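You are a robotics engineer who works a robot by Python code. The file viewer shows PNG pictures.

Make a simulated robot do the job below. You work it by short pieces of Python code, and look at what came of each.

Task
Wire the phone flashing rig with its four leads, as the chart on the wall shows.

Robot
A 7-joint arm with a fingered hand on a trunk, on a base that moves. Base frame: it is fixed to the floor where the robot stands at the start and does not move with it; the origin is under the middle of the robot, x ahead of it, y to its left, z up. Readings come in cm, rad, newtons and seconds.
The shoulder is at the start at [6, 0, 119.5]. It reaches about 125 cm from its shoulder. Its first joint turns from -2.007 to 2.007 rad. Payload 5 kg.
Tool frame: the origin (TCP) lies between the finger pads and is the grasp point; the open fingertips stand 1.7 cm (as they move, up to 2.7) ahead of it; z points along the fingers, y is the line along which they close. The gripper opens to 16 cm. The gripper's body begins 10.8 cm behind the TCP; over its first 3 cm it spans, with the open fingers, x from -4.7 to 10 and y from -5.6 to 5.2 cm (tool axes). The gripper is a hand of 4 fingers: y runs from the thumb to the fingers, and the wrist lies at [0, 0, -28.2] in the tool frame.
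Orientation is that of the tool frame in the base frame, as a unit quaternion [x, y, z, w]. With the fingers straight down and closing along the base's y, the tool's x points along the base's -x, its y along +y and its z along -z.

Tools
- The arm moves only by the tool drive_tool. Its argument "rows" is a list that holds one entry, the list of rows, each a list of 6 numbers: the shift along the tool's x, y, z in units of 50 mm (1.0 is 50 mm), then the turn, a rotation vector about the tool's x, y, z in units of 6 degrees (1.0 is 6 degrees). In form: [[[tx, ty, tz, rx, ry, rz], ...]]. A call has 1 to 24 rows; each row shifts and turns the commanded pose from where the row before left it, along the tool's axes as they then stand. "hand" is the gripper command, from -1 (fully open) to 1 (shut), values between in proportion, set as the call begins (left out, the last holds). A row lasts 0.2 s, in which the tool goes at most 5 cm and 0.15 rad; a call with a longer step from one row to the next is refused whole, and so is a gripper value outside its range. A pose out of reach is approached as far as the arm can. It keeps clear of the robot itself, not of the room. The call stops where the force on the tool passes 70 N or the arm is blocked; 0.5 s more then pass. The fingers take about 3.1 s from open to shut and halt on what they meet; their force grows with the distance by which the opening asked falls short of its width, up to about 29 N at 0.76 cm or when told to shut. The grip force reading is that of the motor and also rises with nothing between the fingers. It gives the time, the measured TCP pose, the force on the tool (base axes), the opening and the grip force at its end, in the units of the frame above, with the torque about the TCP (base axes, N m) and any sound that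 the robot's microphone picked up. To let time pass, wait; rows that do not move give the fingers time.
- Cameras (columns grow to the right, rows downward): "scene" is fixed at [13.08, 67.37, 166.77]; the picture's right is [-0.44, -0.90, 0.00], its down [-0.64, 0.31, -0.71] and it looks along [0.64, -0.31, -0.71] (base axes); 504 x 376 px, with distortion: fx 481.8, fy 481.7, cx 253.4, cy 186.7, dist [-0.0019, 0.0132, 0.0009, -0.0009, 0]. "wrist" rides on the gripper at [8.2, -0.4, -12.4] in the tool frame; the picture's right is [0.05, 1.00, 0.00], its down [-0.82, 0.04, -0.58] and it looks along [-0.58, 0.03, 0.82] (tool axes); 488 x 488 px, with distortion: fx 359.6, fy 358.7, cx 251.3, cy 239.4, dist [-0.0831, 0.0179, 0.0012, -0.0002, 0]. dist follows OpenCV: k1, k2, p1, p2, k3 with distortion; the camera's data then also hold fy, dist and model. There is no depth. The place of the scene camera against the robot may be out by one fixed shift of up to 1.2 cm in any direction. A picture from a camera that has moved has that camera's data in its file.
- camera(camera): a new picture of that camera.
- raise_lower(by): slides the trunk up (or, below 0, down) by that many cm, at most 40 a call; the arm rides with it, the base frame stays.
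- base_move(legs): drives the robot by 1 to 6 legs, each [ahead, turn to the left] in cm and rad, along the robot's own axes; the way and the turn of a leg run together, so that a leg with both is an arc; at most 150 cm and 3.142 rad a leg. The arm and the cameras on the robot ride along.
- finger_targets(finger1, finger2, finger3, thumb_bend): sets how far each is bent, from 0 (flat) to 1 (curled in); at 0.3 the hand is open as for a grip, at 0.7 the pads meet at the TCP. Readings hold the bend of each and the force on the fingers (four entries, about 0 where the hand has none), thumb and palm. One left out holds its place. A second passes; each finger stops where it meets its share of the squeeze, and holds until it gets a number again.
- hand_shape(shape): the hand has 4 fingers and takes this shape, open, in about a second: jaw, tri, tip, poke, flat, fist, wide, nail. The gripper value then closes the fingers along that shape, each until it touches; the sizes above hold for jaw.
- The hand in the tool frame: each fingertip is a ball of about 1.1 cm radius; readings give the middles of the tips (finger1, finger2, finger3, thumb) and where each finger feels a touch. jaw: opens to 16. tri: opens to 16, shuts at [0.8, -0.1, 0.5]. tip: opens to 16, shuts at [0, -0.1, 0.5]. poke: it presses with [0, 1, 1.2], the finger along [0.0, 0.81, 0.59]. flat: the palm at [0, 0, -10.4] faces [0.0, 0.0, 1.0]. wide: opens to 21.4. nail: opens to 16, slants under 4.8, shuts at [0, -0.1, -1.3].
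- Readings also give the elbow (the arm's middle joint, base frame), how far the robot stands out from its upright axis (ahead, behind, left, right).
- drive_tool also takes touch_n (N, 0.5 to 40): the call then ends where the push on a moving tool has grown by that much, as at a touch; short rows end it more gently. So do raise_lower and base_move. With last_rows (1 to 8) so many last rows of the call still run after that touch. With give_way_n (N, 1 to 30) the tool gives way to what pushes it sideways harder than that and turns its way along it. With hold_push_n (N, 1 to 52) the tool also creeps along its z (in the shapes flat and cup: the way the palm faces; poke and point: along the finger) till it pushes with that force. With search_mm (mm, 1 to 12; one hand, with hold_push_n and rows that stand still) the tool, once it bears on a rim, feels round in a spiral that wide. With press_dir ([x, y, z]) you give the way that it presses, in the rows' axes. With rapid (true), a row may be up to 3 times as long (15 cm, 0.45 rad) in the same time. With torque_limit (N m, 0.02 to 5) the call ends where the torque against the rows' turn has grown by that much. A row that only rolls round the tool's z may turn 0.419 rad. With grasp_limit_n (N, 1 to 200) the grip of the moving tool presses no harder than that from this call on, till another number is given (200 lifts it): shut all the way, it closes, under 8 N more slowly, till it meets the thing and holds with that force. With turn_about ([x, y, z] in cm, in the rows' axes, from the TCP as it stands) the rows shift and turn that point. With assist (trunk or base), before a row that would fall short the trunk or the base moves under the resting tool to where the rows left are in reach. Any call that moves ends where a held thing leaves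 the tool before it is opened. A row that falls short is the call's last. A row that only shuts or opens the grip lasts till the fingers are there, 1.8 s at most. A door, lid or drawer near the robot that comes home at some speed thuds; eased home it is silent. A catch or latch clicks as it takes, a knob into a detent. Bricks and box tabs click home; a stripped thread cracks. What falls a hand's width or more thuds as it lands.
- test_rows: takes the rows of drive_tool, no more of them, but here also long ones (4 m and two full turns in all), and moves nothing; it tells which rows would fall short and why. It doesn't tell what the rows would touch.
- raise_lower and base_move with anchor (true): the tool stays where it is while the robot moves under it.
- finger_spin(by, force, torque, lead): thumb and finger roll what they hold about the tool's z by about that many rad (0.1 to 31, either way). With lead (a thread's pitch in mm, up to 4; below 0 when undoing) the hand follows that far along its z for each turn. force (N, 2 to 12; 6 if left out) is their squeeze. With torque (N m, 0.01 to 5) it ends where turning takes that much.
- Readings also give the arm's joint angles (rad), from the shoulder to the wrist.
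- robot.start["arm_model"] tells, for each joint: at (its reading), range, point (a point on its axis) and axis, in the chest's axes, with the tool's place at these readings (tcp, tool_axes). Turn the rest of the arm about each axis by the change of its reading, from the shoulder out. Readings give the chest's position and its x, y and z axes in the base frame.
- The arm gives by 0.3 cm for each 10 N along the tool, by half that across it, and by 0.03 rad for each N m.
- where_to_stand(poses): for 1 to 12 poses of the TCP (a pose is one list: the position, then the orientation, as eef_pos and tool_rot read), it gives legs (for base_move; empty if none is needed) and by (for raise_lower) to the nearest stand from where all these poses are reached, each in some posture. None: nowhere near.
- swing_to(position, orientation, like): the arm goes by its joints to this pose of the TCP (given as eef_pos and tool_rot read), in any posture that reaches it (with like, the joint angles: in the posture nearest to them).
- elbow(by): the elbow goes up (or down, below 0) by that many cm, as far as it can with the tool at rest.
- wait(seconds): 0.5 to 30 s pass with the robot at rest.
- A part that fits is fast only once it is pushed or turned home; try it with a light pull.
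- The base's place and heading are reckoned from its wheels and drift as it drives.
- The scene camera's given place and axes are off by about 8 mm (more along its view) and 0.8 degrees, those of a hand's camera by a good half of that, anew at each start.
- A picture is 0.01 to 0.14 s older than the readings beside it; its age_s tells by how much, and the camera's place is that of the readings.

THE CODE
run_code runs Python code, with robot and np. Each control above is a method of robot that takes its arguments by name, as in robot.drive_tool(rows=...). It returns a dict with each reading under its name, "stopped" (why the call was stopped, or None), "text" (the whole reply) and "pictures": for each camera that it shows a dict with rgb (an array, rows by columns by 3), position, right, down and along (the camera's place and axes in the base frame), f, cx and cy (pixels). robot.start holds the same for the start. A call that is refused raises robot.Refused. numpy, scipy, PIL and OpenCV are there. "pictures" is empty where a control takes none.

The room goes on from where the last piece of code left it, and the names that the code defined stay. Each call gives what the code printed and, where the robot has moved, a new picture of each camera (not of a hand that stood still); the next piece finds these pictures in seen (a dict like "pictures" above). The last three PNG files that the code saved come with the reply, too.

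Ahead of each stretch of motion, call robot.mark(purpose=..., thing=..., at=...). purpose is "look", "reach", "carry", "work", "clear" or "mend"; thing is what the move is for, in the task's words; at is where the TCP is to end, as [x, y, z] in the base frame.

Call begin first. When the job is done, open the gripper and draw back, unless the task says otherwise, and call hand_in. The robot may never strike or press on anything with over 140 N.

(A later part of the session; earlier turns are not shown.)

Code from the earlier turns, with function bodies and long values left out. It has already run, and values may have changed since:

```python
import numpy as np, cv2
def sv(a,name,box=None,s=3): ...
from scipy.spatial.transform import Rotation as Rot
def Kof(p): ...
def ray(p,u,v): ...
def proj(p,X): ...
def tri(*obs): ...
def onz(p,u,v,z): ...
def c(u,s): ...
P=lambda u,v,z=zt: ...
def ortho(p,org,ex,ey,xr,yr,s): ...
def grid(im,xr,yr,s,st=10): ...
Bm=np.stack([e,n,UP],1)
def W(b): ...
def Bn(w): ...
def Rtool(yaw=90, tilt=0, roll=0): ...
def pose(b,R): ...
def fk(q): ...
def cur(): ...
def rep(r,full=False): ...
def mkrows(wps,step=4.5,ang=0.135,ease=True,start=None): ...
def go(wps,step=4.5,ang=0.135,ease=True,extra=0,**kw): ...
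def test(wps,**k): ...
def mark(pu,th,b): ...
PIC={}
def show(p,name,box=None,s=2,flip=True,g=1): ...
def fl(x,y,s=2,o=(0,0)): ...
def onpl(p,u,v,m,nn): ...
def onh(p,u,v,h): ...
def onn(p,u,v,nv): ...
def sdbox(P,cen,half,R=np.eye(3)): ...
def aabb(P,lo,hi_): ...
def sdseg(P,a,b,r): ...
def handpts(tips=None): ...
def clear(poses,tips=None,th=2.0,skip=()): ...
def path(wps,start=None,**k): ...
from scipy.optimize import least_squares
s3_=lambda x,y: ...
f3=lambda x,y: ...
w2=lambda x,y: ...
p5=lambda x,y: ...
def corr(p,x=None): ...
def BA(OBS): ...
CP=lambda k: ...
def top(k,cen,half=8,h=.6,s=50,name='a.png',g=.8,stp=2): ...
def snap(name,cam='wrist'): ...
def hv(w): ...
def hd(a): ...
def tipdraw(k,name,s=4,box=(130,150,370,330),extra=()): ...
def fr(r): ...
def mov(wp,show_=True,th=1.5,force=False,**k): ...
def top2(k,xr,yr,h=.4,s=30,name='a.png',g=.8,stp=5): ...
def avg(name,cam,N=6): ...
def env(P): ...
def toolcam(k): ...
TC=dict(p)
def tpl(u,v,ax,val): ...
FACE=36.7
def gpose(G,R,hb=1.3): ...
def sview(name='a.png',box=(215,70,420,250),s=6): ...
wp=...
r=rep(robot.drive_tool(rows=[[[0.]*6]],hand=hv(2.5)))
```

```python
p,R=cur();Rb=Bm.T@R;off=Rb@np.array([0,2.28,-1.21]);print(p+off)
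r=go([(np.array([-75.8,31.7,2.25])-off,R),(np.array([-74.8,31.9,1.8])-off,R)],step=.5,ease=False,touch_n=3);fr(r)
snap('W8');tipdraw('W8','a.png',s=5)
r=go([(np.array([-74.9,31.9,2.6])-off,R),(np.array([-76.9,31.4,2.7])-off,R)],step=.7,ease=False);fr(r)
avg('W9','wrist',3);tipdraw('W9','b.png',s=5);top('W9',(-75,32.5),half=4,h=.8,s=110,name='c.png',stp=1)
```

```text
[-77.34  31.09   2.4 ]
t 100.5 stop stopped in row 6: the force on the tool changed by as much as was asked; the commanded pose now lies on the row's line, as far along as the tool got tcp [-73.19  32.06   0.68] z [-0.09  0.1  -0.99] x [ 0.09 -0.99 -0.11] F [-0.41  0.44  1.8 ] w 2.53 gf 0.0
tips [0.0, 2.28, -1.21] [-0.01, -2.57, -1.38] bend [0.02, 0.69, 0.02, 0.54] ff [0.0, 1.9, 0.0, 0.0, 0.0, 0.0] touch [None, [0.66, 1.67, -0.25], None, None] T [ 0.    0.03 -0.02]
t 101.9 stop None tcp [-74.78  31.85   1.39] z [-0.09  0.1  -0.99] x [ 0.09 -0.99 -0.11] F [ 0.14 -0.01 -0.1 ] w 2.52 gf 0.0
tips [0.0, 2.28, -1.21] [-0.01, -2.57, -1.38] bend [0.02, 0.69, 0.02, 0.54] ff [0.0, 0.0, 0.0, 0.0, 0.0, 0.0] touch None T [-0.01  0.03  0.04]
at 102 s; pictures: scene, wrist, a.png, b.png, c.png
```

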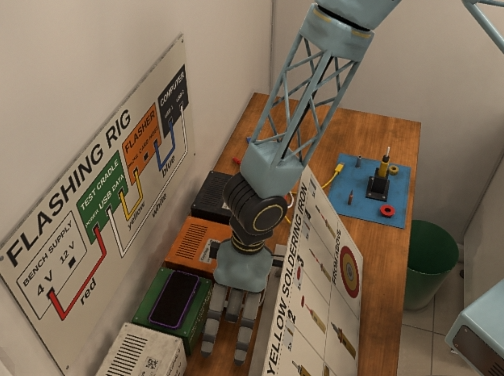

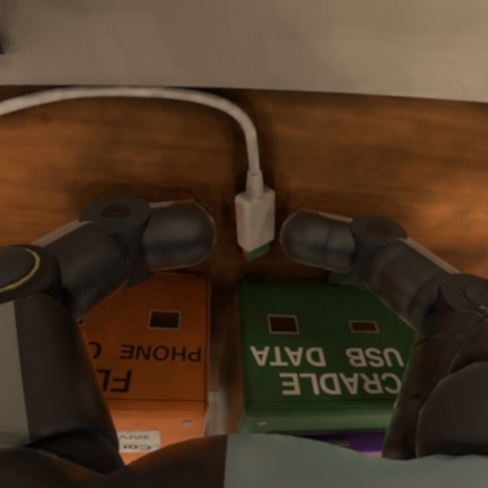

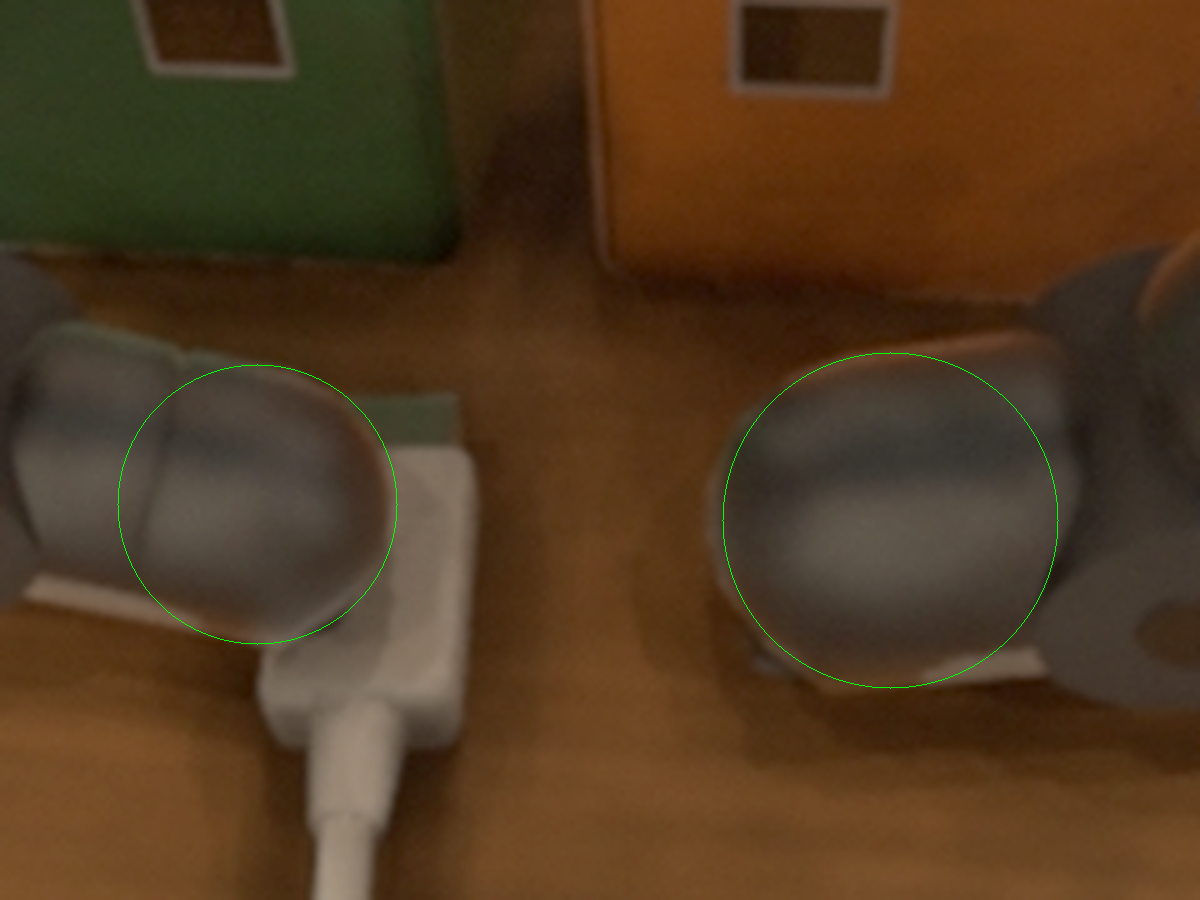

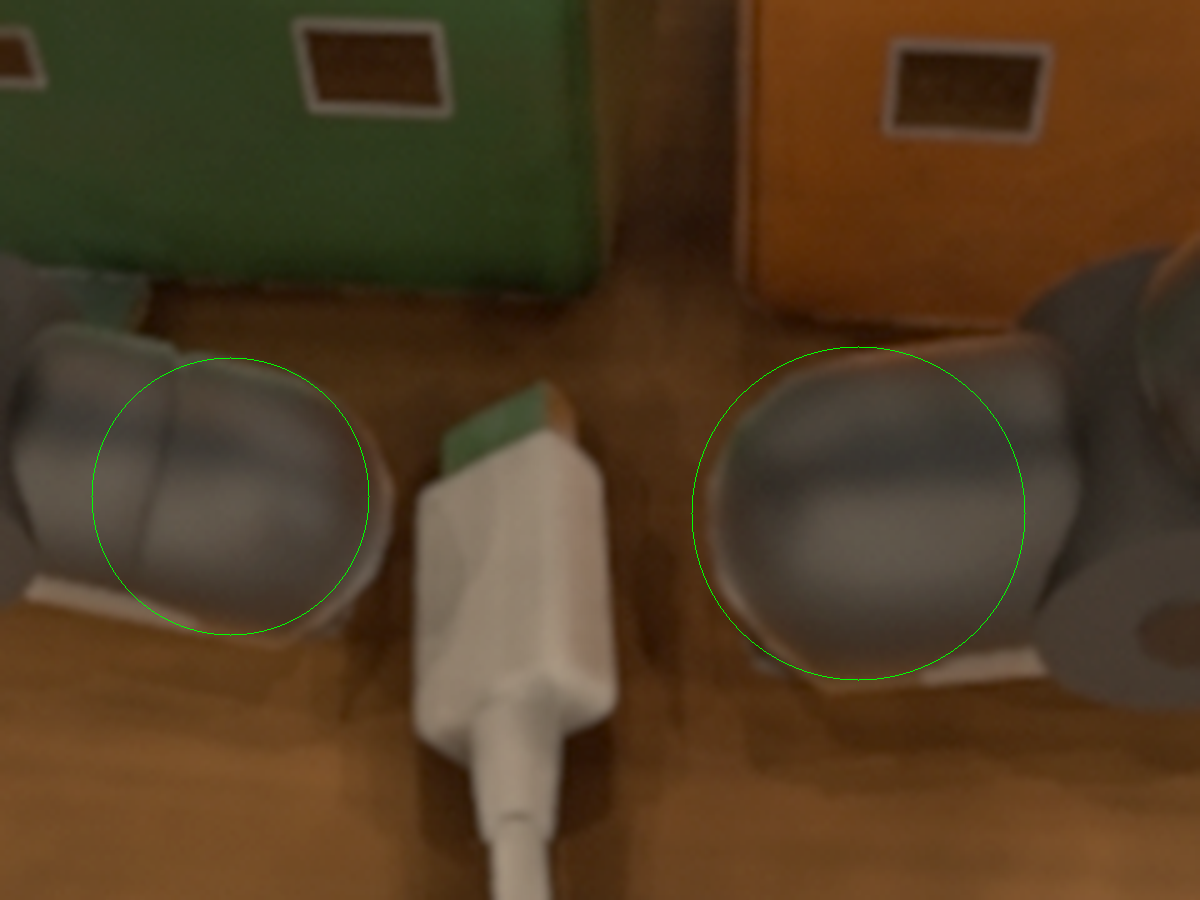

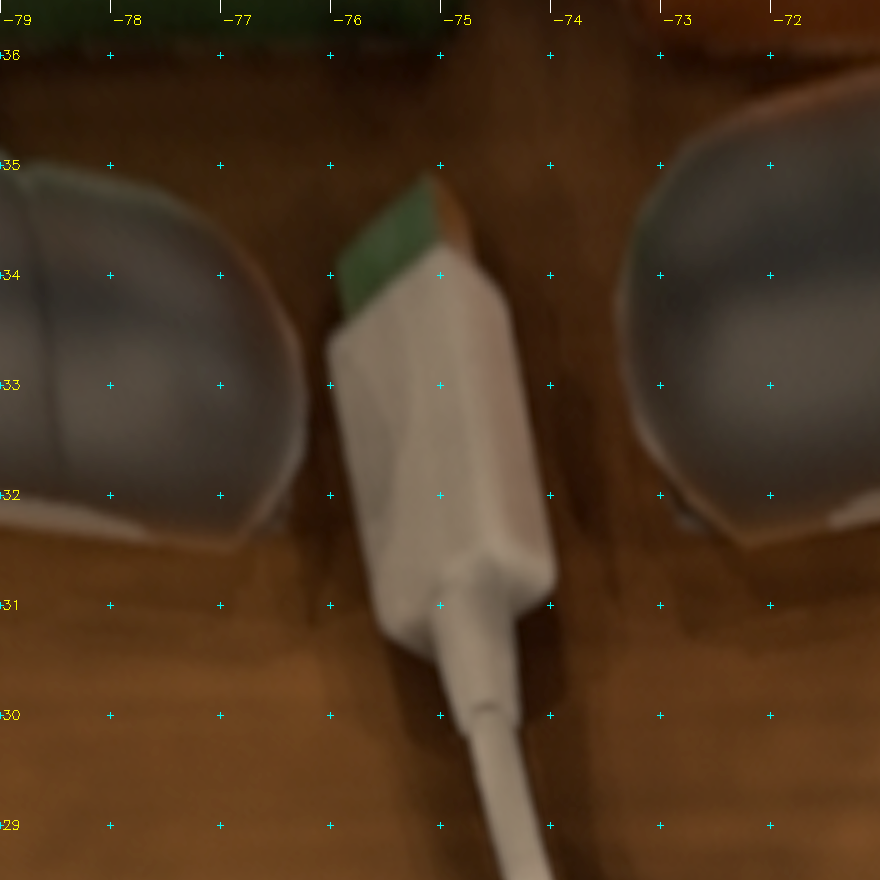

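```python
t5=lambda x,y:fl(x,y,5,(130,150))
w9=CP('W9');w8=CP('W8')
print('flat top corners',[onh(w8,*t5(*q),.8) for q in[(258,690),(466,692),(476,447)]],'bottom',[onh(w8,*t5(*q),0) for q in[(276,748),(464,748)]],'tip',onh(w8,*t5(459,394),.63))
def plugR(yaw,pitch,roll):
    # columns: forward, left, up ; roll>0 lifts the left side ; pitch>0 nose up
    return Rot.from_euler('ZYX',[yaw,-pitch,roll],degrees=True).as_matrix()
def fitrest(p,obs,x0,w,t):
    def res(x):
        R=plugR(x[2],x[5],x[3]);o=np.array([x[0],x[1],x[4]])
        r=[(proj(p,W(o+R@np.array(m)))[0]-uv) for m,uv in obs]
        low=min((o+R@np.array([a,b,-t/2]))[2] for a in(0,2.65) for b in(w/2,-w/2))
        return np.r_[np.ravel(r),low*30,x[5]/4]
    s=least_squares(res,x0);print('fit',s.x,'rms',np.sqrt(np.mean(s.fun**2)));return s.x
w,t,Lb=1.65,.8,2.65;k=.04
ob=[((0,-w/2+k,t/2-k),t5(548,672)),((0,-w/2+k,-t/2+k),t5(618,706)),((0,w/2-k,t/2-k),t5(414,722)),((0,w/2-k,-t/2+k),t5(470,765)),((Lb,-w/2+k,t/2-k),t5(550,428)),((Lb,-w/2+k,-t/2+k),t5(603,472)),((Lb,w/2-k,t/2-k),t5(417,490))]
x=fitrest(w9,ob,[-74.8,31,100,-42,.8,0],w,t)
Rp=plugR(x[2],x[5],x[3]);o=np.array([x[0],x[1],x[4]]);piv=o+Rp@[.65,w/2,-t/2];print(piv)
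```

```text
flat top corners [array([-75.35,  30.85,   0.8 ]), array([-73.69,  31.01,   0.8 ]), array([-74.08,  33.62,   0.8 ])] bottom [array([-75.35,  30.82,   0.  ]), array([-73.79,  31.  ,   0.  ])] tip [-74.4   34.42   0.63]
fit [-74.8   31.    99.09 -33.99   0.78   0.37] rms 1.1532148428149647
[-75.36  31.57  -0.01]
at 102 s; pictures: none, as the robot has not moved
```

```python
Rg=Rtool(103,9,2);u=hd(9)
def cp(a,h): g=piv+u*a;return (gpose(g,Rg,h),Rg)
r=go([cp(-.5,3.1)],step=.5,ease=False,hand=hv(1.25),extra=2);fr(r)
snap('W10');tipdraw('W10','a.png',s=5)
r=go([cp(.1,2.38),cp(.72,2.0),cp(.83,1.65)],step=.35,ease=False,touch_n=4);fr(r)
snap('W11');tipdraw('W11','b.png',s=5)
```

```text
t 103.3 stop None tcp [-75.94  31.47   1.78] z [-0.07  0.14 -0.99] x [ 0.22 -0.96 -0.16] F [-0.42  0.16  0.2 ] w 1.18 gf 0.1
tips [-0.02, 1.74, -1.26] [0.09, -1.79, -1.43] bend [0.02, 0.72, 0.02, 0.58] ff [0.1, 0.0, 0.1, 0.0, 0.1, 0.0] touch None T [ 0.01 -0.03  0.  ]
t 105.2 stop stopped in row 6: the force on the tool changed by as much as was asked; the commanded pose now lies on the row's line, as far along as the tool got tcp [-74.91  32.1    0.91] z [-0.07  0.14 -0.99] x [ 0.22 -0.96 -0.15] F [-0.26 -1.19  3.  ] w 1.25 gf 0.0
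tips [-0.02, 1.74, -1.26] [-0.06, -1.75, -1.38] bend [0.02, 0.72, 0.03, 0.58] ff [0.1, 0.0, 0.1, 0.0, 2.3, 0.1] touch [None, None, None, [0.85, -1.0, -0.26]] T [-0.02 -0.05 -0.03]
at 106 s; pictures: scene, wrist, a.png, b.png
```

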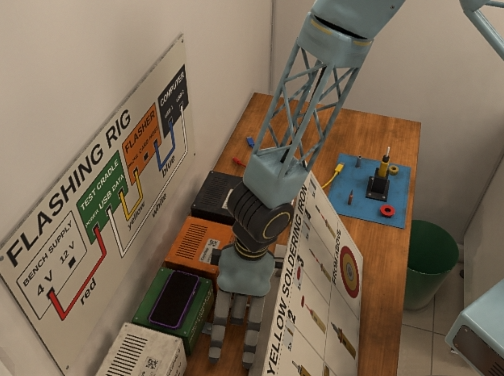

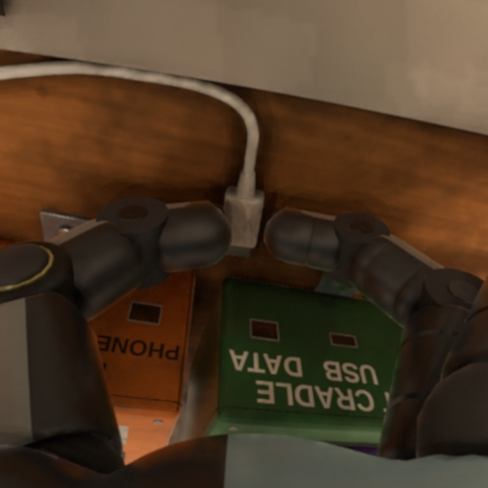

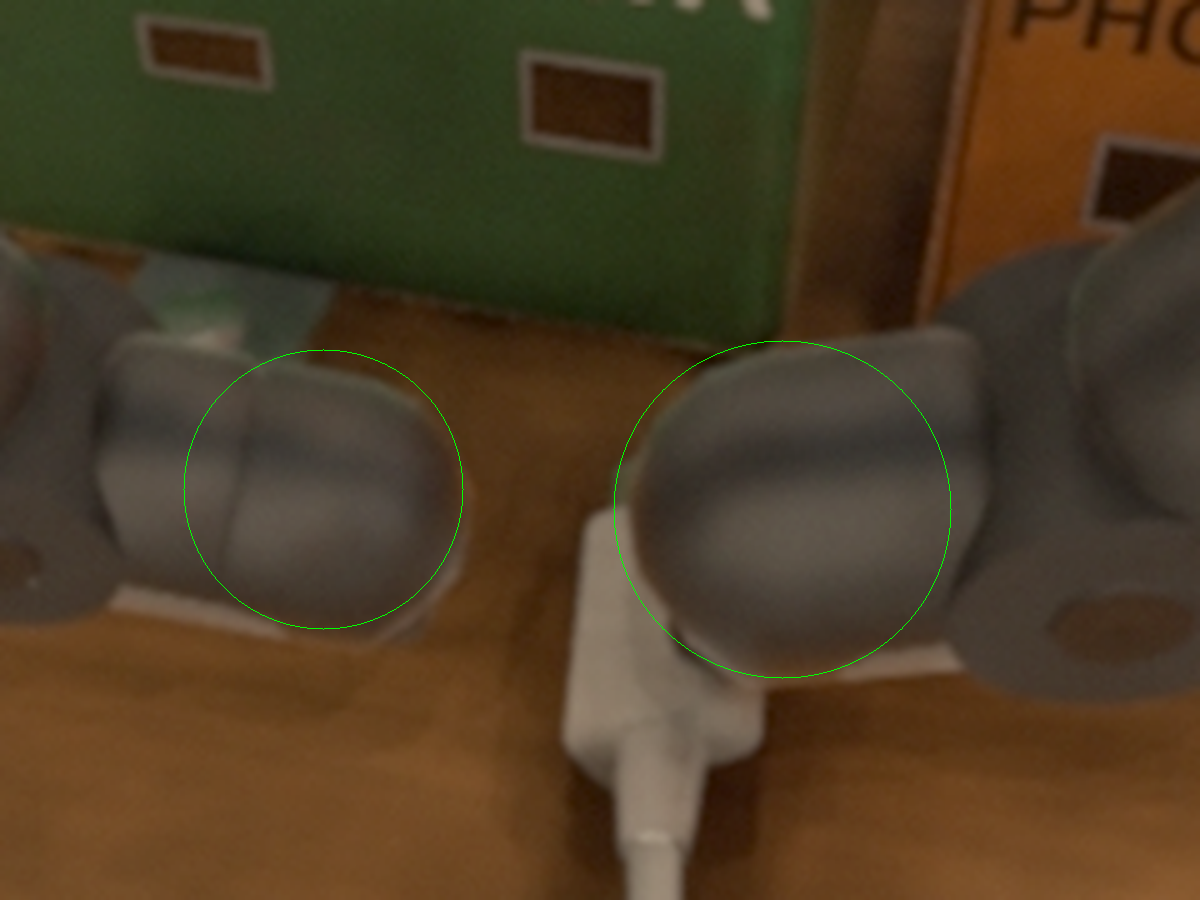

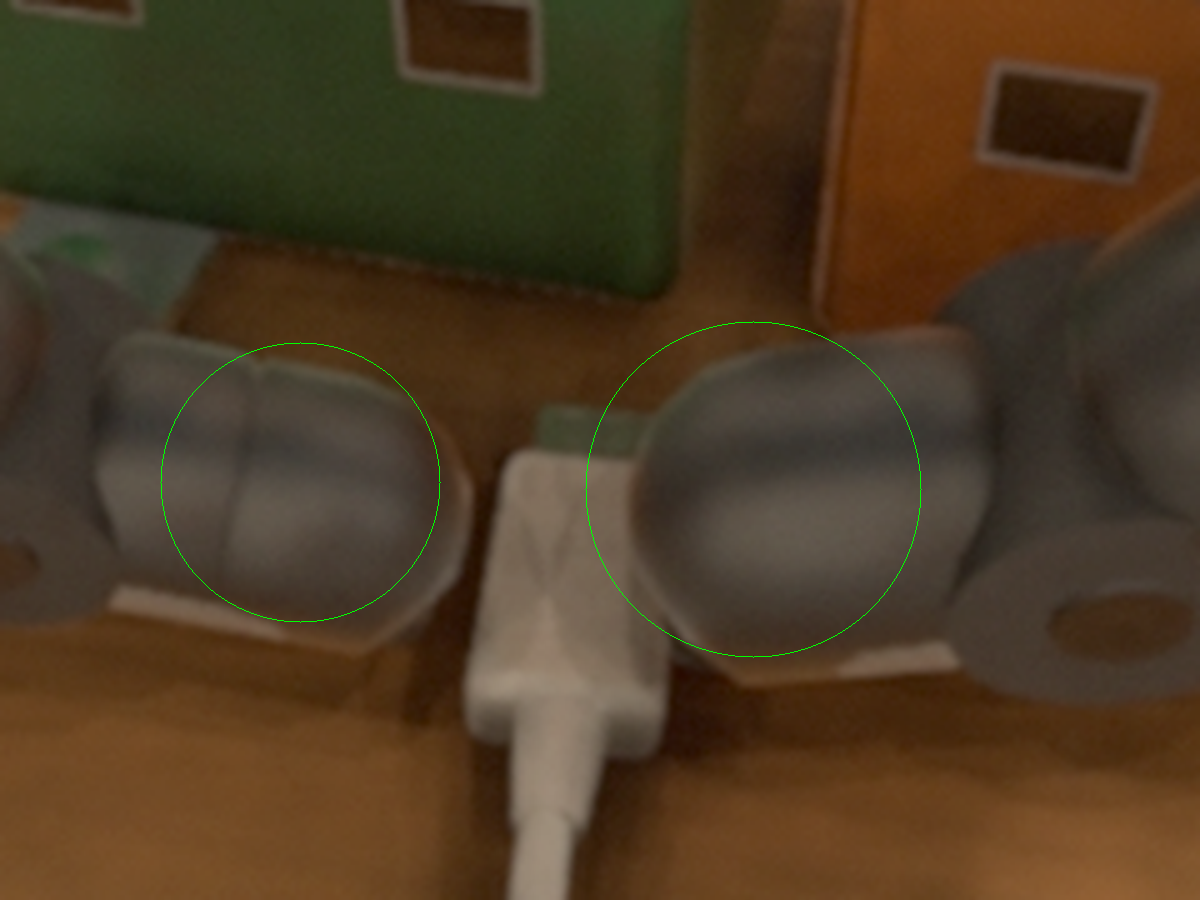

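```python
k=CP('W11');a_,b_=[onh(k,*t5(*q),.8) for q in[(468,690),(668,705)]];print(a_,b_,onh(k,*t5(507,452),.8))
p,R=cur();Rb=Bm.T@R;print('ball mid',p+Rb@[0,-.15,-1.3])
d1=u*.22-hd(99)*.25
r=go([(p+[0,0,.13]+d1*.3,R),(p+[0,0,.1]+d1,R),(p+d1-[0,0,.45],R)],step=.18,ease=False,touch_n=5);fr(r)
snap('W12');tipdraw('W12','a.png',s=5)
```

```text
[-75.05  30.97   0.8 ] [-73.48  31.24   0.8 ] [-75.53  33.65   0.8 ]
ball mid [-74.68  31.94   2.19]
t 107.7 stop stopped in row 6: the force on the tool changed by as much as was asked; the commanded pose now lies on the row's line, as far along as the tool got tcp [-74.57  31.73   0.77] z [-0.07  0.14 -0.99] x [ 0.22 -0.96 -0.15] F [-0.44 -0.41  2.9 ] w 1.31 gf 0.1
tips [-0.02, 1.74, -1.26] [0.0, -1.92, -1.43] bend [0.02, 0.72, 0.03, 0.58] ff [0.0, 2.8, 0.0, 0.1, 0.0, 0.0] touch [None, [0.6, 1.03, -0.24], None, None] T [-0.01  0.03 -0.06]
at 108 s; pictures: scene, wrist, a.png
```

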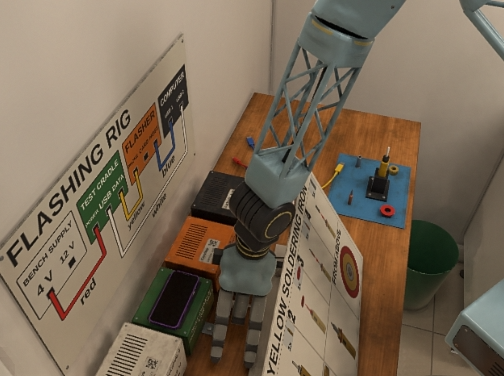

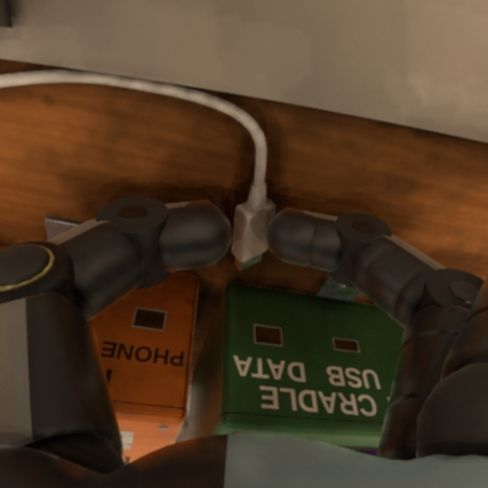

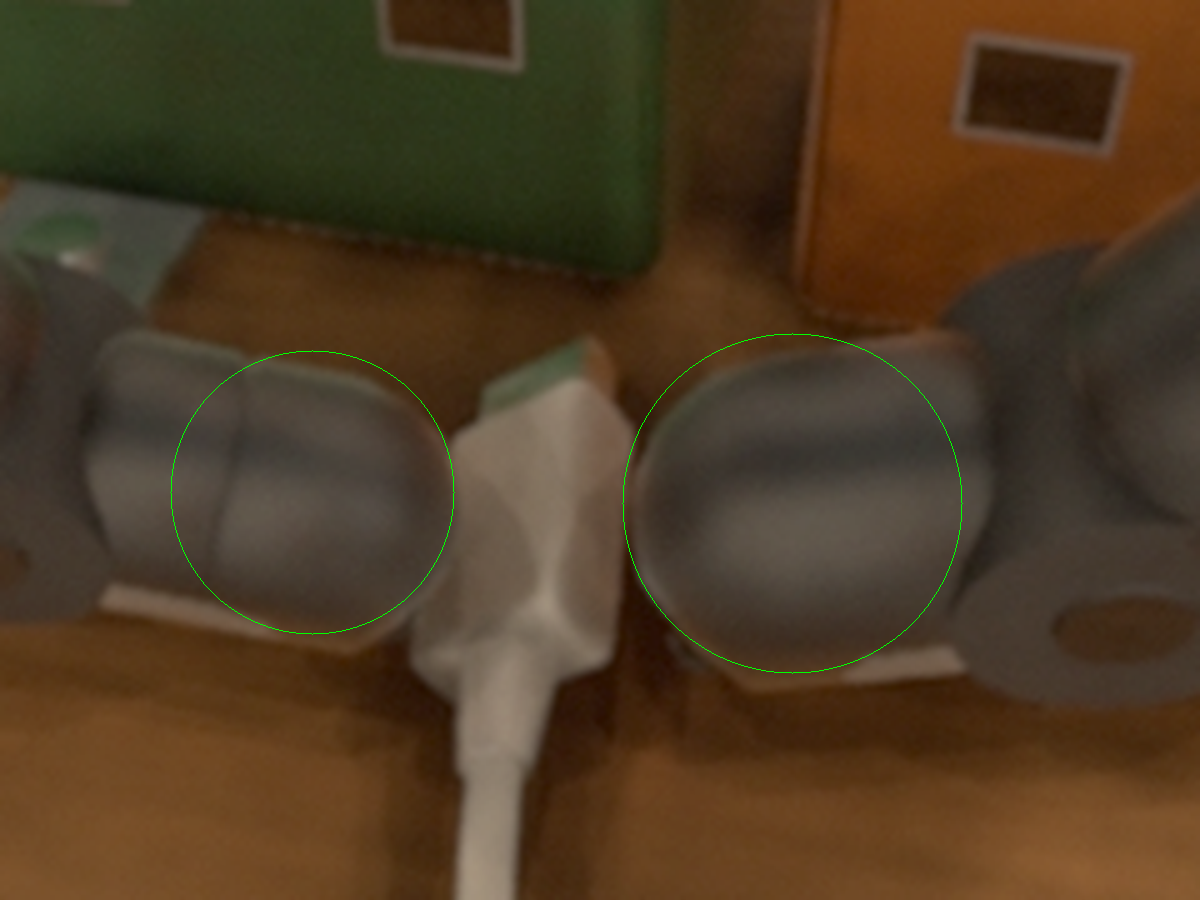

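```python
p,R=cur()
r=go([(p+[0,0,.1],Rtool(103,7,1))],ease=False,hand=hv(2.5),extra=1);fr(r)
avg('W13','wrist',3);tipdraw('W13','a.png',s=5)
```

```text
t 108.7 stop None tcp [-74.56  31.83   0.85] z [-0.05  0.12 -0.99] x [ 0.22 -0.97 -0.12] F [-0.33  0.51  0.2 ] w 2.46 gf 0.0
tips [0.01, 2.38, -1.25] [-0.01, -2.51, -1.42] bend [0.02, 0.69, 0.03, 0.54] ff [0.1, 0.1, 0.0, 0.0, 0.0, 0.0] touch None T [-0.02 -0.03 -0.02]
at 109 s; pictures: scene, wrist, a.png
```

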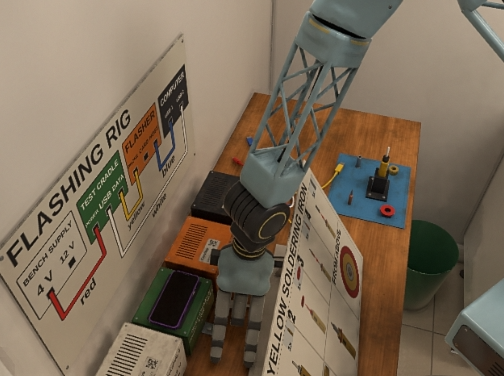

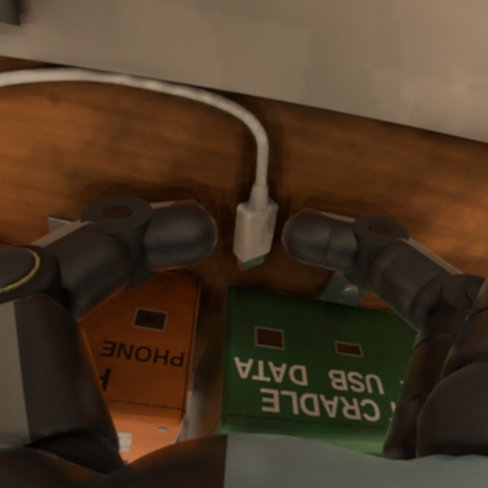

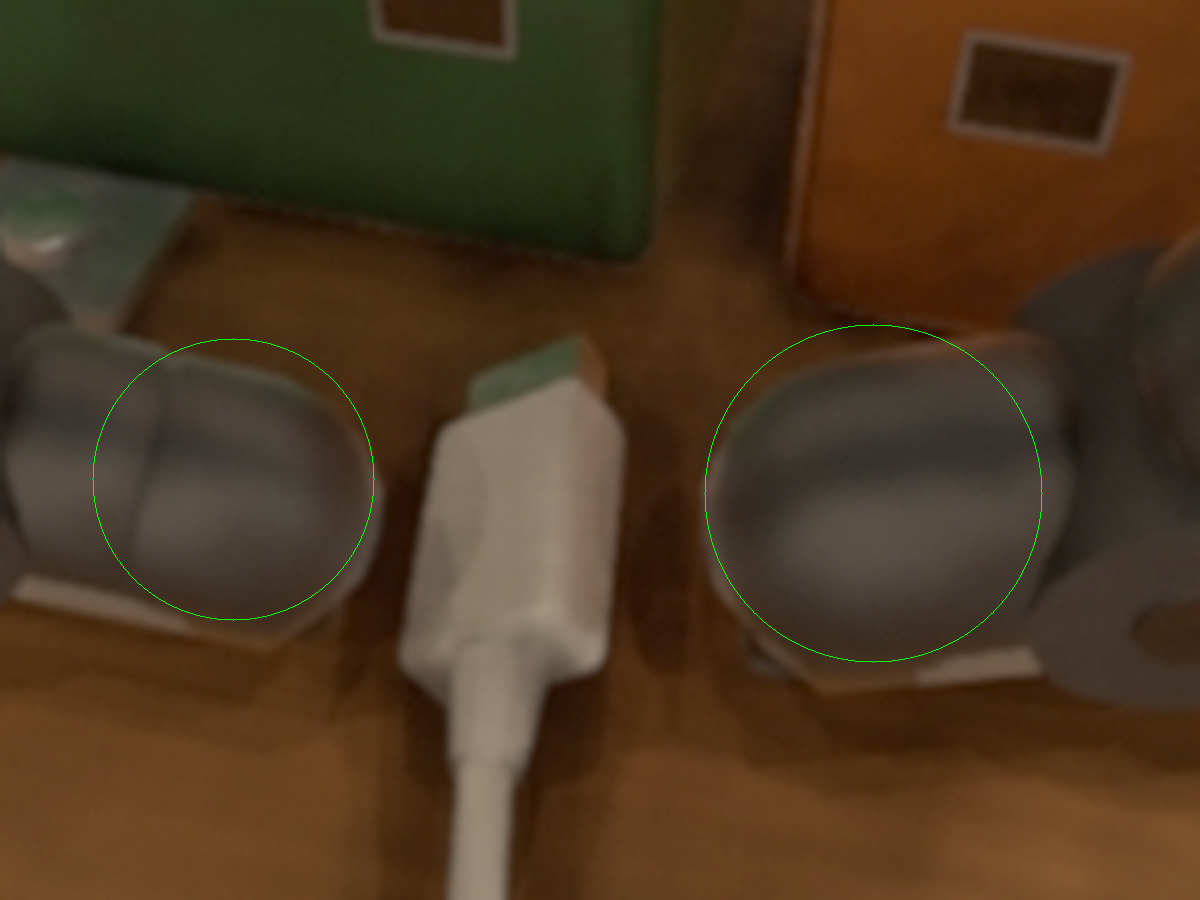

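```python
k=.04
ob=[((0,-w/2+k,t/2-k),t5(541,615)),((0,-w/2+k,-t/2+k),t5(606,665)),((0,w/2-k,t/2-k),t5(400,660)),((0,w/2-k,-t/2+k),t5(455,708)),((Lb,-w/2+k,t/2-k),t5(574,378)),((Lb,-w/2+k,-t/2+k),t5(622,426)),((Lb,w/2-k,t/2-k),t5(441,430))]
x=fitrest(CP('W13'),ob,[-74.8,31,100,-42,.8,0],w,t)
G=np.array([x[0],x[1],0])+hd(x[2])*.75;Rg=Rtool(x[2]+2,5,.5);tgt=gpose(G,Rg)
r=go([(tgt+[0,0,.6],Rg),(tgt-[0,0,.5],Rg)],step=.3,ease=False,touch_n=3);fr(r)
snap('W14');tipdraw('W14','a.png',s=5)
r=rep(robot.drive_tool(rows=[[[0.]*6]*4],hand=1,grasp_limit_n=20,hold_push_n=5));fr(r);print(r['fingertips'])
snap('W15');tipdraw('W15','b.png',s=5)
```

```text
fit [-74.67  30.95  99.95 -35.56   0.78   0.11] rms 1.1745437880642078
t 110.5 stop stopped in row 6: the force on the tool changed by as much as was asked; the commanded pose now lies on the row's line, as far along as the tool got tcp [-74.96  31.69  -0.07] z [-0.03  0.08 -1.  ] x [ 0.21 -0.97 -0.09] F [0.4  1.19 1.7 ] w 2.5 gf 0.0
tips [0.07, 2.28, -1.21] [-0.01, -2.51, -1.42] bend [0.02, 0.69, 0.03, 0.54] ff [0.6, 0.1, 0.0, 0.0, 0.8, 0.0] touch [[3.57, 12.45, -0.55], None, None, [0.75, -1.63, -0.23]] T [-0.08  0.06 -0.02]
t 112.6 stop None tcp [-75.03  31.74   0.14] z [-0.04  0.08 -1.  ] x [ 0.2  -0.98 -0.09] F [-4.09  0.44  7.8 ] w 1.07 gf 17.3
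tips [-0.01, 1.37, -1.2] [-0.07, -1.73, -1.59] bend [0.09, 0.73, 0.16, 0.88] ff [3.5, 12.0, 2.8, 0.0, 10.4, 0.0] touch [[3.32, 11.64, -0.05], [-0.13, 0.68, -0.49], [-2.98, 10.72, 0.55], [0.05, -0.87, -1.2]] T [-0.18  0.65 -0.12]
[[3.04, 11.61, -0.72], [-0.01, 1.37, -1.2], [-2.95, 10.71, -0.32], [-0.07, -1.73, -1.59]]
at 113 s; pictures: scene, wrist, a.png, b.png
```

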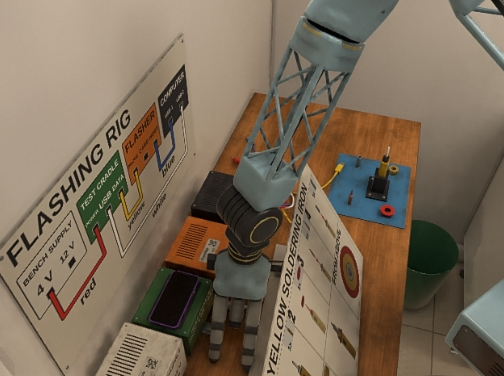

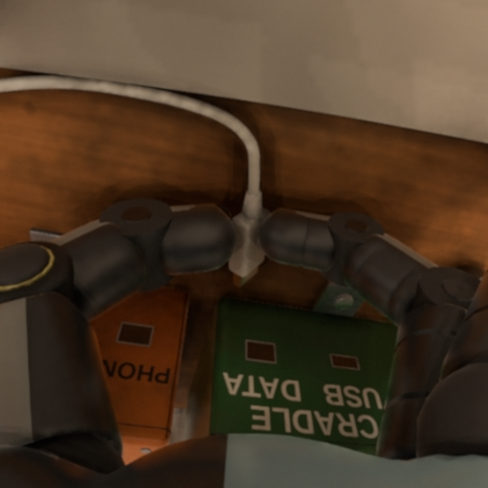

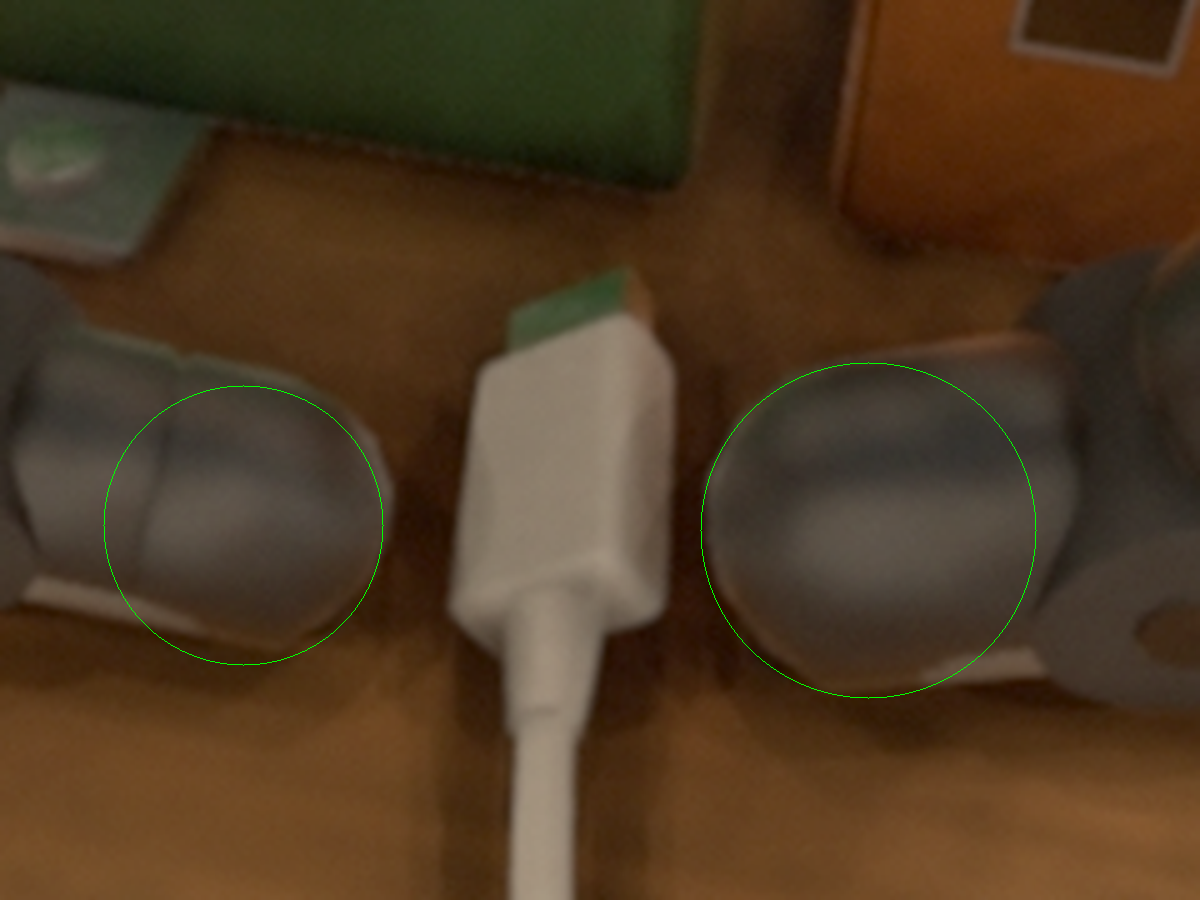

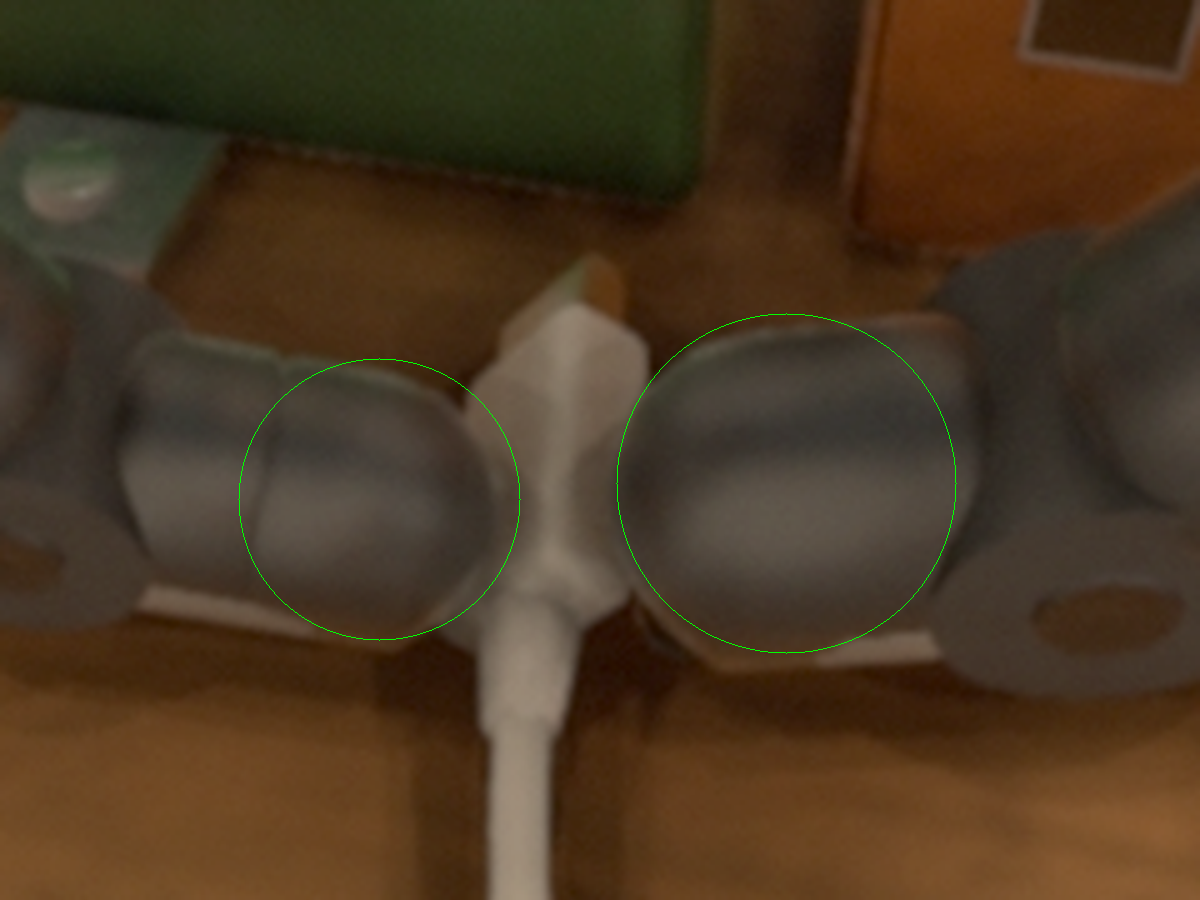

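```python
p,R=cur()
mark('carry','white lead',(-81,33,3))
r=go([(p+[0,0,2.6],R)],step=.9,ease=False,extra=1);fr(r);print(r['fingertips'])
avg('W16','wrist',5);show(PIC['W16'],'a.png',(195,190,295,310),10,g=.65)
```

```text
t 113.8 stop None tcp [-75.02  31.58   2.45] z [-0.03  0.09 -1.  ] x [ 0.2  -0.98 -0.09] F [ 0.04 -0.78 -0.6 ] w 0.83 gf 9.0
tips [-0.06, 1.37, -1.06] [-0.09, -1.78, -1.48] bend [0.24, 0.73, 0.27, 0.58] ff [0.1, 9.9, 0.0, 0.1, 7.2, 0.0] touch [None, [-0.2, 0.69, -0.31], None, [0.0, -0.77, -0.94]] T [-0.01 -0.04 -0.01]
[[2.99, 9.73, 0.39], [-0.06, 1.37, -1.06], [-2.96, 9.54, 0.4], [-0.09, -1.78, -1.48]]
at 114 s; pictures: scene, wrist, a.png
```

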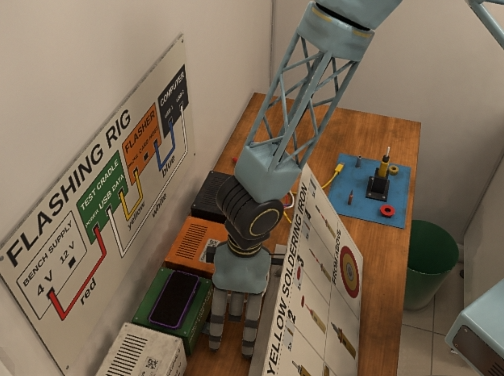

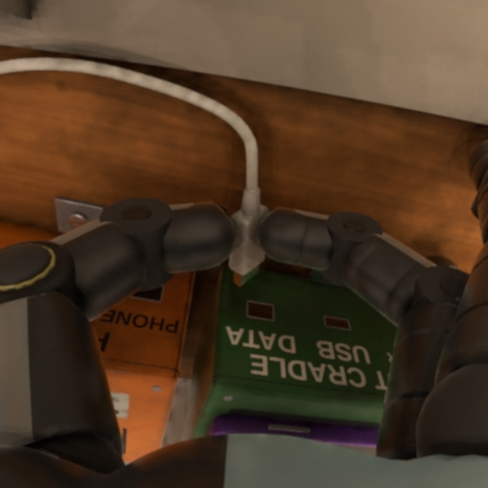

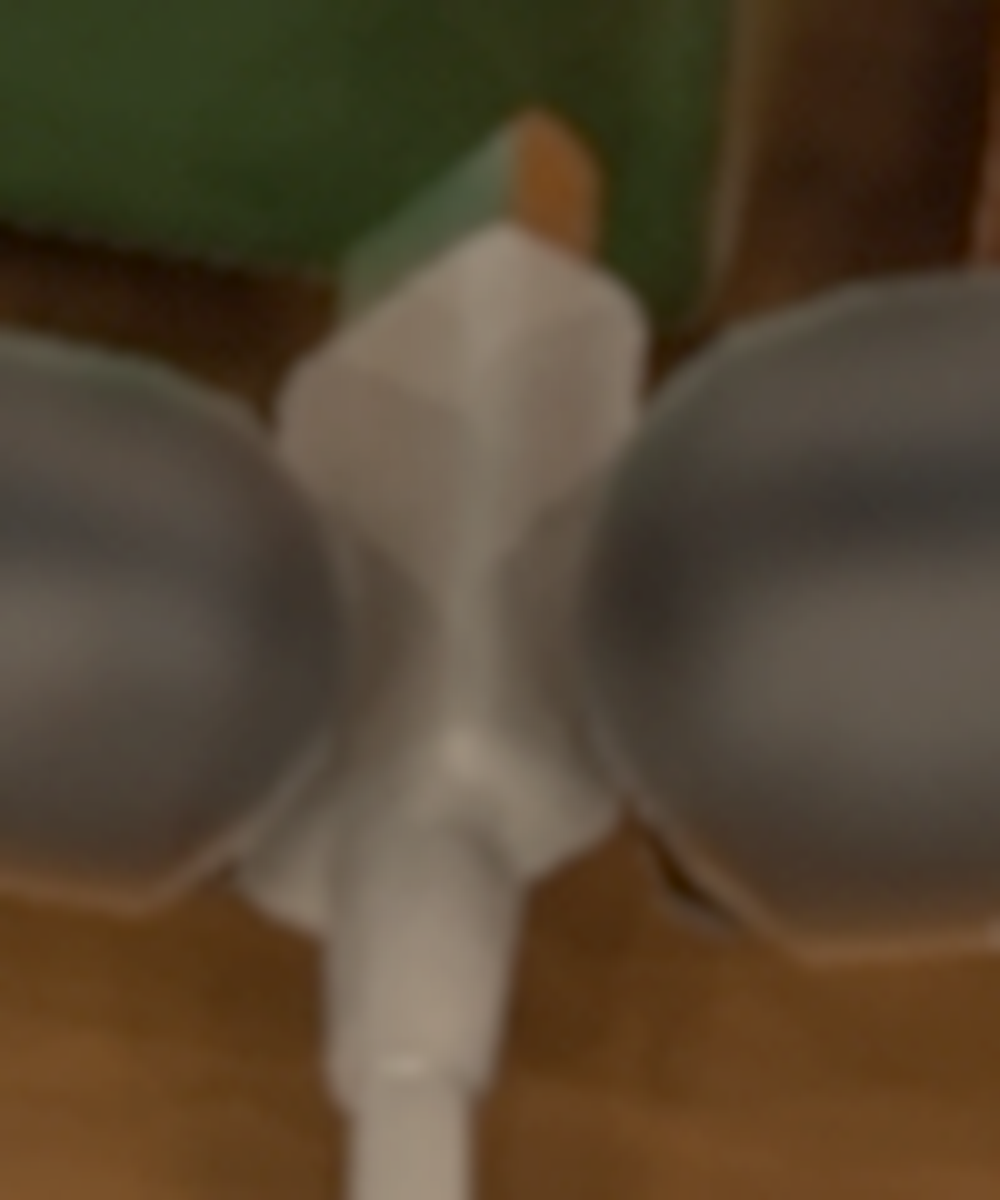

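```python
t10=lambda x,y:fl(x,y,10,(195,190))
F0=np.array([[-1,0,0],[0,1,0],[0,0,-1.]]).T   # nominal plug axes (fwd,left,up) in tool frame
def held(x): return np.array(x[:3]),F0@plugR(*x[3:6])
def fitheld(obs,x0=(.7,-.1,-.6,0,0,0),zprior=None,pprior=None):
    def res(x):
        o,R=held(x);r=list(np.ravel([(proj(TC,o+R@np.array(m))[0]-uv) for m,uv in obs]))
        if zprior: r.append(((o+R@[o[0],0,0])[2]-zprior[0])/zprior[1]*.6)
        if pprior: r.append((x[4]-pprior[0])/pprior[1]*.6)
        return np.array(r)
    s=least_squares(res,x0);sd=.6*np.sqrt(np.diag(np.linalg.inv(s.jac.T@s.jac)));print('held',s.x,'sd',sd,'rms',np.sqrt(np.mean(s.fun**2)));return s.x
# tip length from resting views
for kk,q,xx in (('W13',[(581,335),(469,381)],x),):
    Rp=plugR(xx[2],xx[5],xx[3]);o=np.array([xx[0],xx[1],xx[4]])
    for qq in q: print((onpl(CP(kk),*t5(*qq),o+Rp[:,2]*.225,Rp[:,2])-o)@Rp)
tw,tt,Lt=1.2,.45,1.0
k=.04
ob=[((0,-w/2+k,t/2-k),t10(462,742)),((0,-w/2+k,-t/2+k),t10(622,812)),((0,w/2-k,t/2-k),t10(235,880)),((Lb,-w/2+k,t/2-k),t10(503,220)),((Lb,-w/2+k,-t/2+k),t10(645,305)),((Lb,w/2-k,t/2-k),t10(278,385)),
((Lb+Lt,-tw/2,tt/2),t10(528,105)),((Lb+Lt,-tw/2,-tt/2),t10(600,165)),((Lb+Lt,tw/2,tt/2),t10(345,255))]
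xh=fitheld(ob,(.7,-.1,-.6,0,0,-50));xh=fitheld(ob,xh,zprior=(-.65,.1))
for kk,sc_,d in (('W6',3,{'USB':[(427,493),(497,496),(502,522),(433,519)],'DATA':[(664,499),(737,502),(738,545),(666,541)],'PHONE':[(1005,521),(1084,524),(1076,567),(998,563)]}),):
    for nm,q in d.items():
        X=np.array([onn(CP(kk),*f3(*z),FACE) for z in q]);print(nm,X.mean(0),np.ptp(X,axis=0))
print(onh(CP('W6'),*f3(800,648),0),onh(CP('W6'),*f3(580,636),0))
```

```text
[ 3.32 -0.62  0.23]
[3.4  0.66 0.23]
held [  0.54   0.05  -0.23  -1.11  -2.76 -50.47] sd [0.09 0.01 0.13 0.3  0.68 0.82] rms 0.980653038679999
held [  0.73   0.05  -0.51  -1.18  -3.9  -50.57] sd [0.06 0.01 0.08 0.3  0.52 0.8 ] rms 1.0322820851399408
USB [-80.9   36.7    3.08] [1.29 0.   0.57]
DATA [-76.77  36.7    3.06] [1.24 0.   0.9 ]
PHONE [-71.23  36.7    3.06] [1.28 0.   0.91]
[-75.09  37.02  -0.  ] [-79.31  36.89   0.  ]
at 114 s; pictures: none, as the robot has not moved
```

```python
Lt=.75
def ext(ball,r,nails,dl,hz,side,w=1.65,t=.8):
    # how far (u) the finger centre must stay from the plug centre; h up, plug centre at height hz (tool -z)
    a=np.radians(-dl);Rm=np.array([[np.cos(a),-np.sin(a)],[np.sin(a),np.cos(a)]])
    s=np.linspace(-.5,.5,81);B=np.r_[np.c_[s*w,0*s+t/2],np.c_[s*w,0*s-t/2],np.c_[0*s+w/2,s*t],np.c_[0*s-w/2,s*t]]@Rm.T+[0,hz]
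    best=-9
    for (du,hc,rr) in [(0,ball,r)]+nails:
        d=rr*rr-(B[:,1]-hc)**2;m=d>0
        if m.any(): best=max(best,(side*B[m,0]+np.sqrt(d[m])).max()+du)
    return best
dls=np.arange(-64,21,4);hzs=np.arange(1.2,-.45,-.1)
print('     ',' '.join('%4d'%d for d in dls))
for hz in hzs:
    print('%5.1f'%hz,' '.join('%4.2f'%(ext(1.2,.9,[(.62,.28,.1),(.4,.3,.1)],d,hz,-1)+ext(1.42,1.05,[(.78,.3,.1),(.55,.3,.1)],d,hz,1)) for d in dls))
```

```text
-64  -60  -56  -52  -48  -44  -40  -36  -32  -28  -24  -20  -16  -12   -8   -4    0    4    8   12   16   20
  1.2 3.16 3.27 3.38 3.48 3.57 3.64 3.70 3.74 3.76 3.77 3.75 3.72 3.68 3.63 3.60 3.59 3.60 3.62 3.66 3.70 3.74 3.76
  1.1 3.14 3.23 3.33 3.44 3.53 3.61 3.66 3.70 3.73 3.73 3.72 3.69 3.66 3.63 3.60 3.59 3.60 3.62 3.65 3.68 3.71 3.73
  1.0 3.11 3.19 3.28 3.37 3.46 3.54 3.60 3.65 3.67 3.68 3.67 3.65 3.63 3.62 3.60 3.59 3.60 3.61 3.63 3.64 3.66 3.67
  0.9 3.20 3.20 3.21 3.28 3.36 3.45 3.52 3.56 3.59 3.60 3.60 3.59 3.59 3.59 3.59 3.59 3.59 3.59 3.59 3.60 3.60 3.60
  0.8 3.20 3.28 3.32 3.31 3.29 3.32 3.40 3.45 3.48 3.50 3.51 3.53 3.54 3.56 3.57 3.58 3.58 3.56 3.55 3.54 3.53 3.51
  0.7 3.14 3.23 3.31 3.37 3.37 3.33 3.29 3.30 3.35 3.38 3.42 3.45 3.48 3.51 3.54 3.55 3.54 3.52 3.50 3.47 3.44 3.41
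  0.6 3.07 3.15 3.22 3.29 3.35 3.36 3.31 3.25 3.21 3.24 3.30 3.35 3.40 3.45 3.48 3.49 3.49 3.47 3.43 3.39 3.34 3.29
  0.5 2.99 3.05 3.11 3.16 3.22 3.27 3.28 3.25 3.21 3.18 3.18 3.27 3.39 3.42 3.41 3.41 3.41 3.39 3.35 3.30 3.29 3.27
  0.4 2.90 2.95 2.99 3.02 3.05 3.08 3.13 3.19 3.20 3.26 3.35 3.35 3.32 3.33 3.34 3.34 3.34 3.33 3.31 3.30 3.33 3.36
  0.3 2.80 2.83 2.85 2.86 2.87 2.88 2.98 3.13 3.32 3.43 3.42 3.36 3.32 3.29 3.27 3.26 3.28 3.29 3.29 3.30 3.33 3.38
  0.2 2.68 2.69 2.69 2.68 2.76 2.86 2.98 3.12 3.23 3.31 3.37 3.36 3.32 3.29 3.27 3.25 3.25 3.26 3.27 3.30 3.33 3.37
  0.1 2.54 2.57 2.62 2.68 2.76 2.86 2.95 3.00 3.02 3.07 3.15 3.27 3.31 3.29 3.27 3.25 3.25 3.26 3.27 3.30 3.30 3.23
 -0.0 2.52 2.57 2.62 2.68 2.76 2.80 2.80 2.79 2.80 2.83 2.88 2.97 3.11 3.25 3.26 3.25 3.25 3.26 3.27 3.24 3.05 2.92
 -0.1 2.52 2.57 2.62 2.66 2.66 2.63 2.60 2.58 2.58 2.58 2.61 2.66 2.74 2.88 3.17 3.24 3.25 3.23 3.03 2.79 2.67 2.61
 -0.2 2.52 2.56 2.56 2.52 2.47 2.43 2.39 2.37 2.35 2.34 2.34 2.34 2.36 2.39 2.44 2.59 -7.50 2.31 2.30 2.29 2.29 2.30
 -0.3 2.49 2.45 2.38 2.32 2.27 2.23 2.19 2.16 2.13 2.10 2.07 2.03 1.98 1.89 1.67 -18.00 -18.00 -18.00 1.55 1.80 1.92 1.99
 -0.4 2.30 2.22 2.16 2.11 2.06 2.03 1.99 1.95 1.91 1.86 1.80 1.72 1.57 -18.00 -18.00 -18.00 -18.00 -18.00 -18.00 -18.00 1.53 1.67
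at 114 s; pictures: none, as the robot has not moved
```

```python
p,R=cur()
mark('mend','white lead',(p[0],p[1],.25))
r=go([((p[0],p[1],1.3),R)],step=.8,ease=False)
r=rep(robot.drive_tool(rows=[[[0.]*6]],hand=hv(2.4)));fr(r)
avg('W17','wrist',3);tipdraw('W17','a.png',s=5)
```

```text
t 114.9 stop None tcp [-75.08  31.66   1.63] z [-0.03  0.09 -1.  ] x [ 0.2  -0.98 -0.09] F [0.05 1.27 1.8 ] w 0.86 gf 16.0
t 116.6 stop None tcp [-75.05  31.7    1.6 ] z [-0.02  0.09 -1.  ] x [ 0.2  -0.98 -0.09] F [0.92 0.04 0.7 ] w 2.37 gf 0.1
tips [-0.03, 2.2, -1.24] [0.02, -2.51, -1.39] bend [0.02, 0.7, 0.02, 0.54] ff [0.0, 0.1, 0.0, 0.1, 0.1, 0.0] touch None T [-0.   -0.01 -0.01]
at 117 s; pictures: scene, wrist, a.png
```

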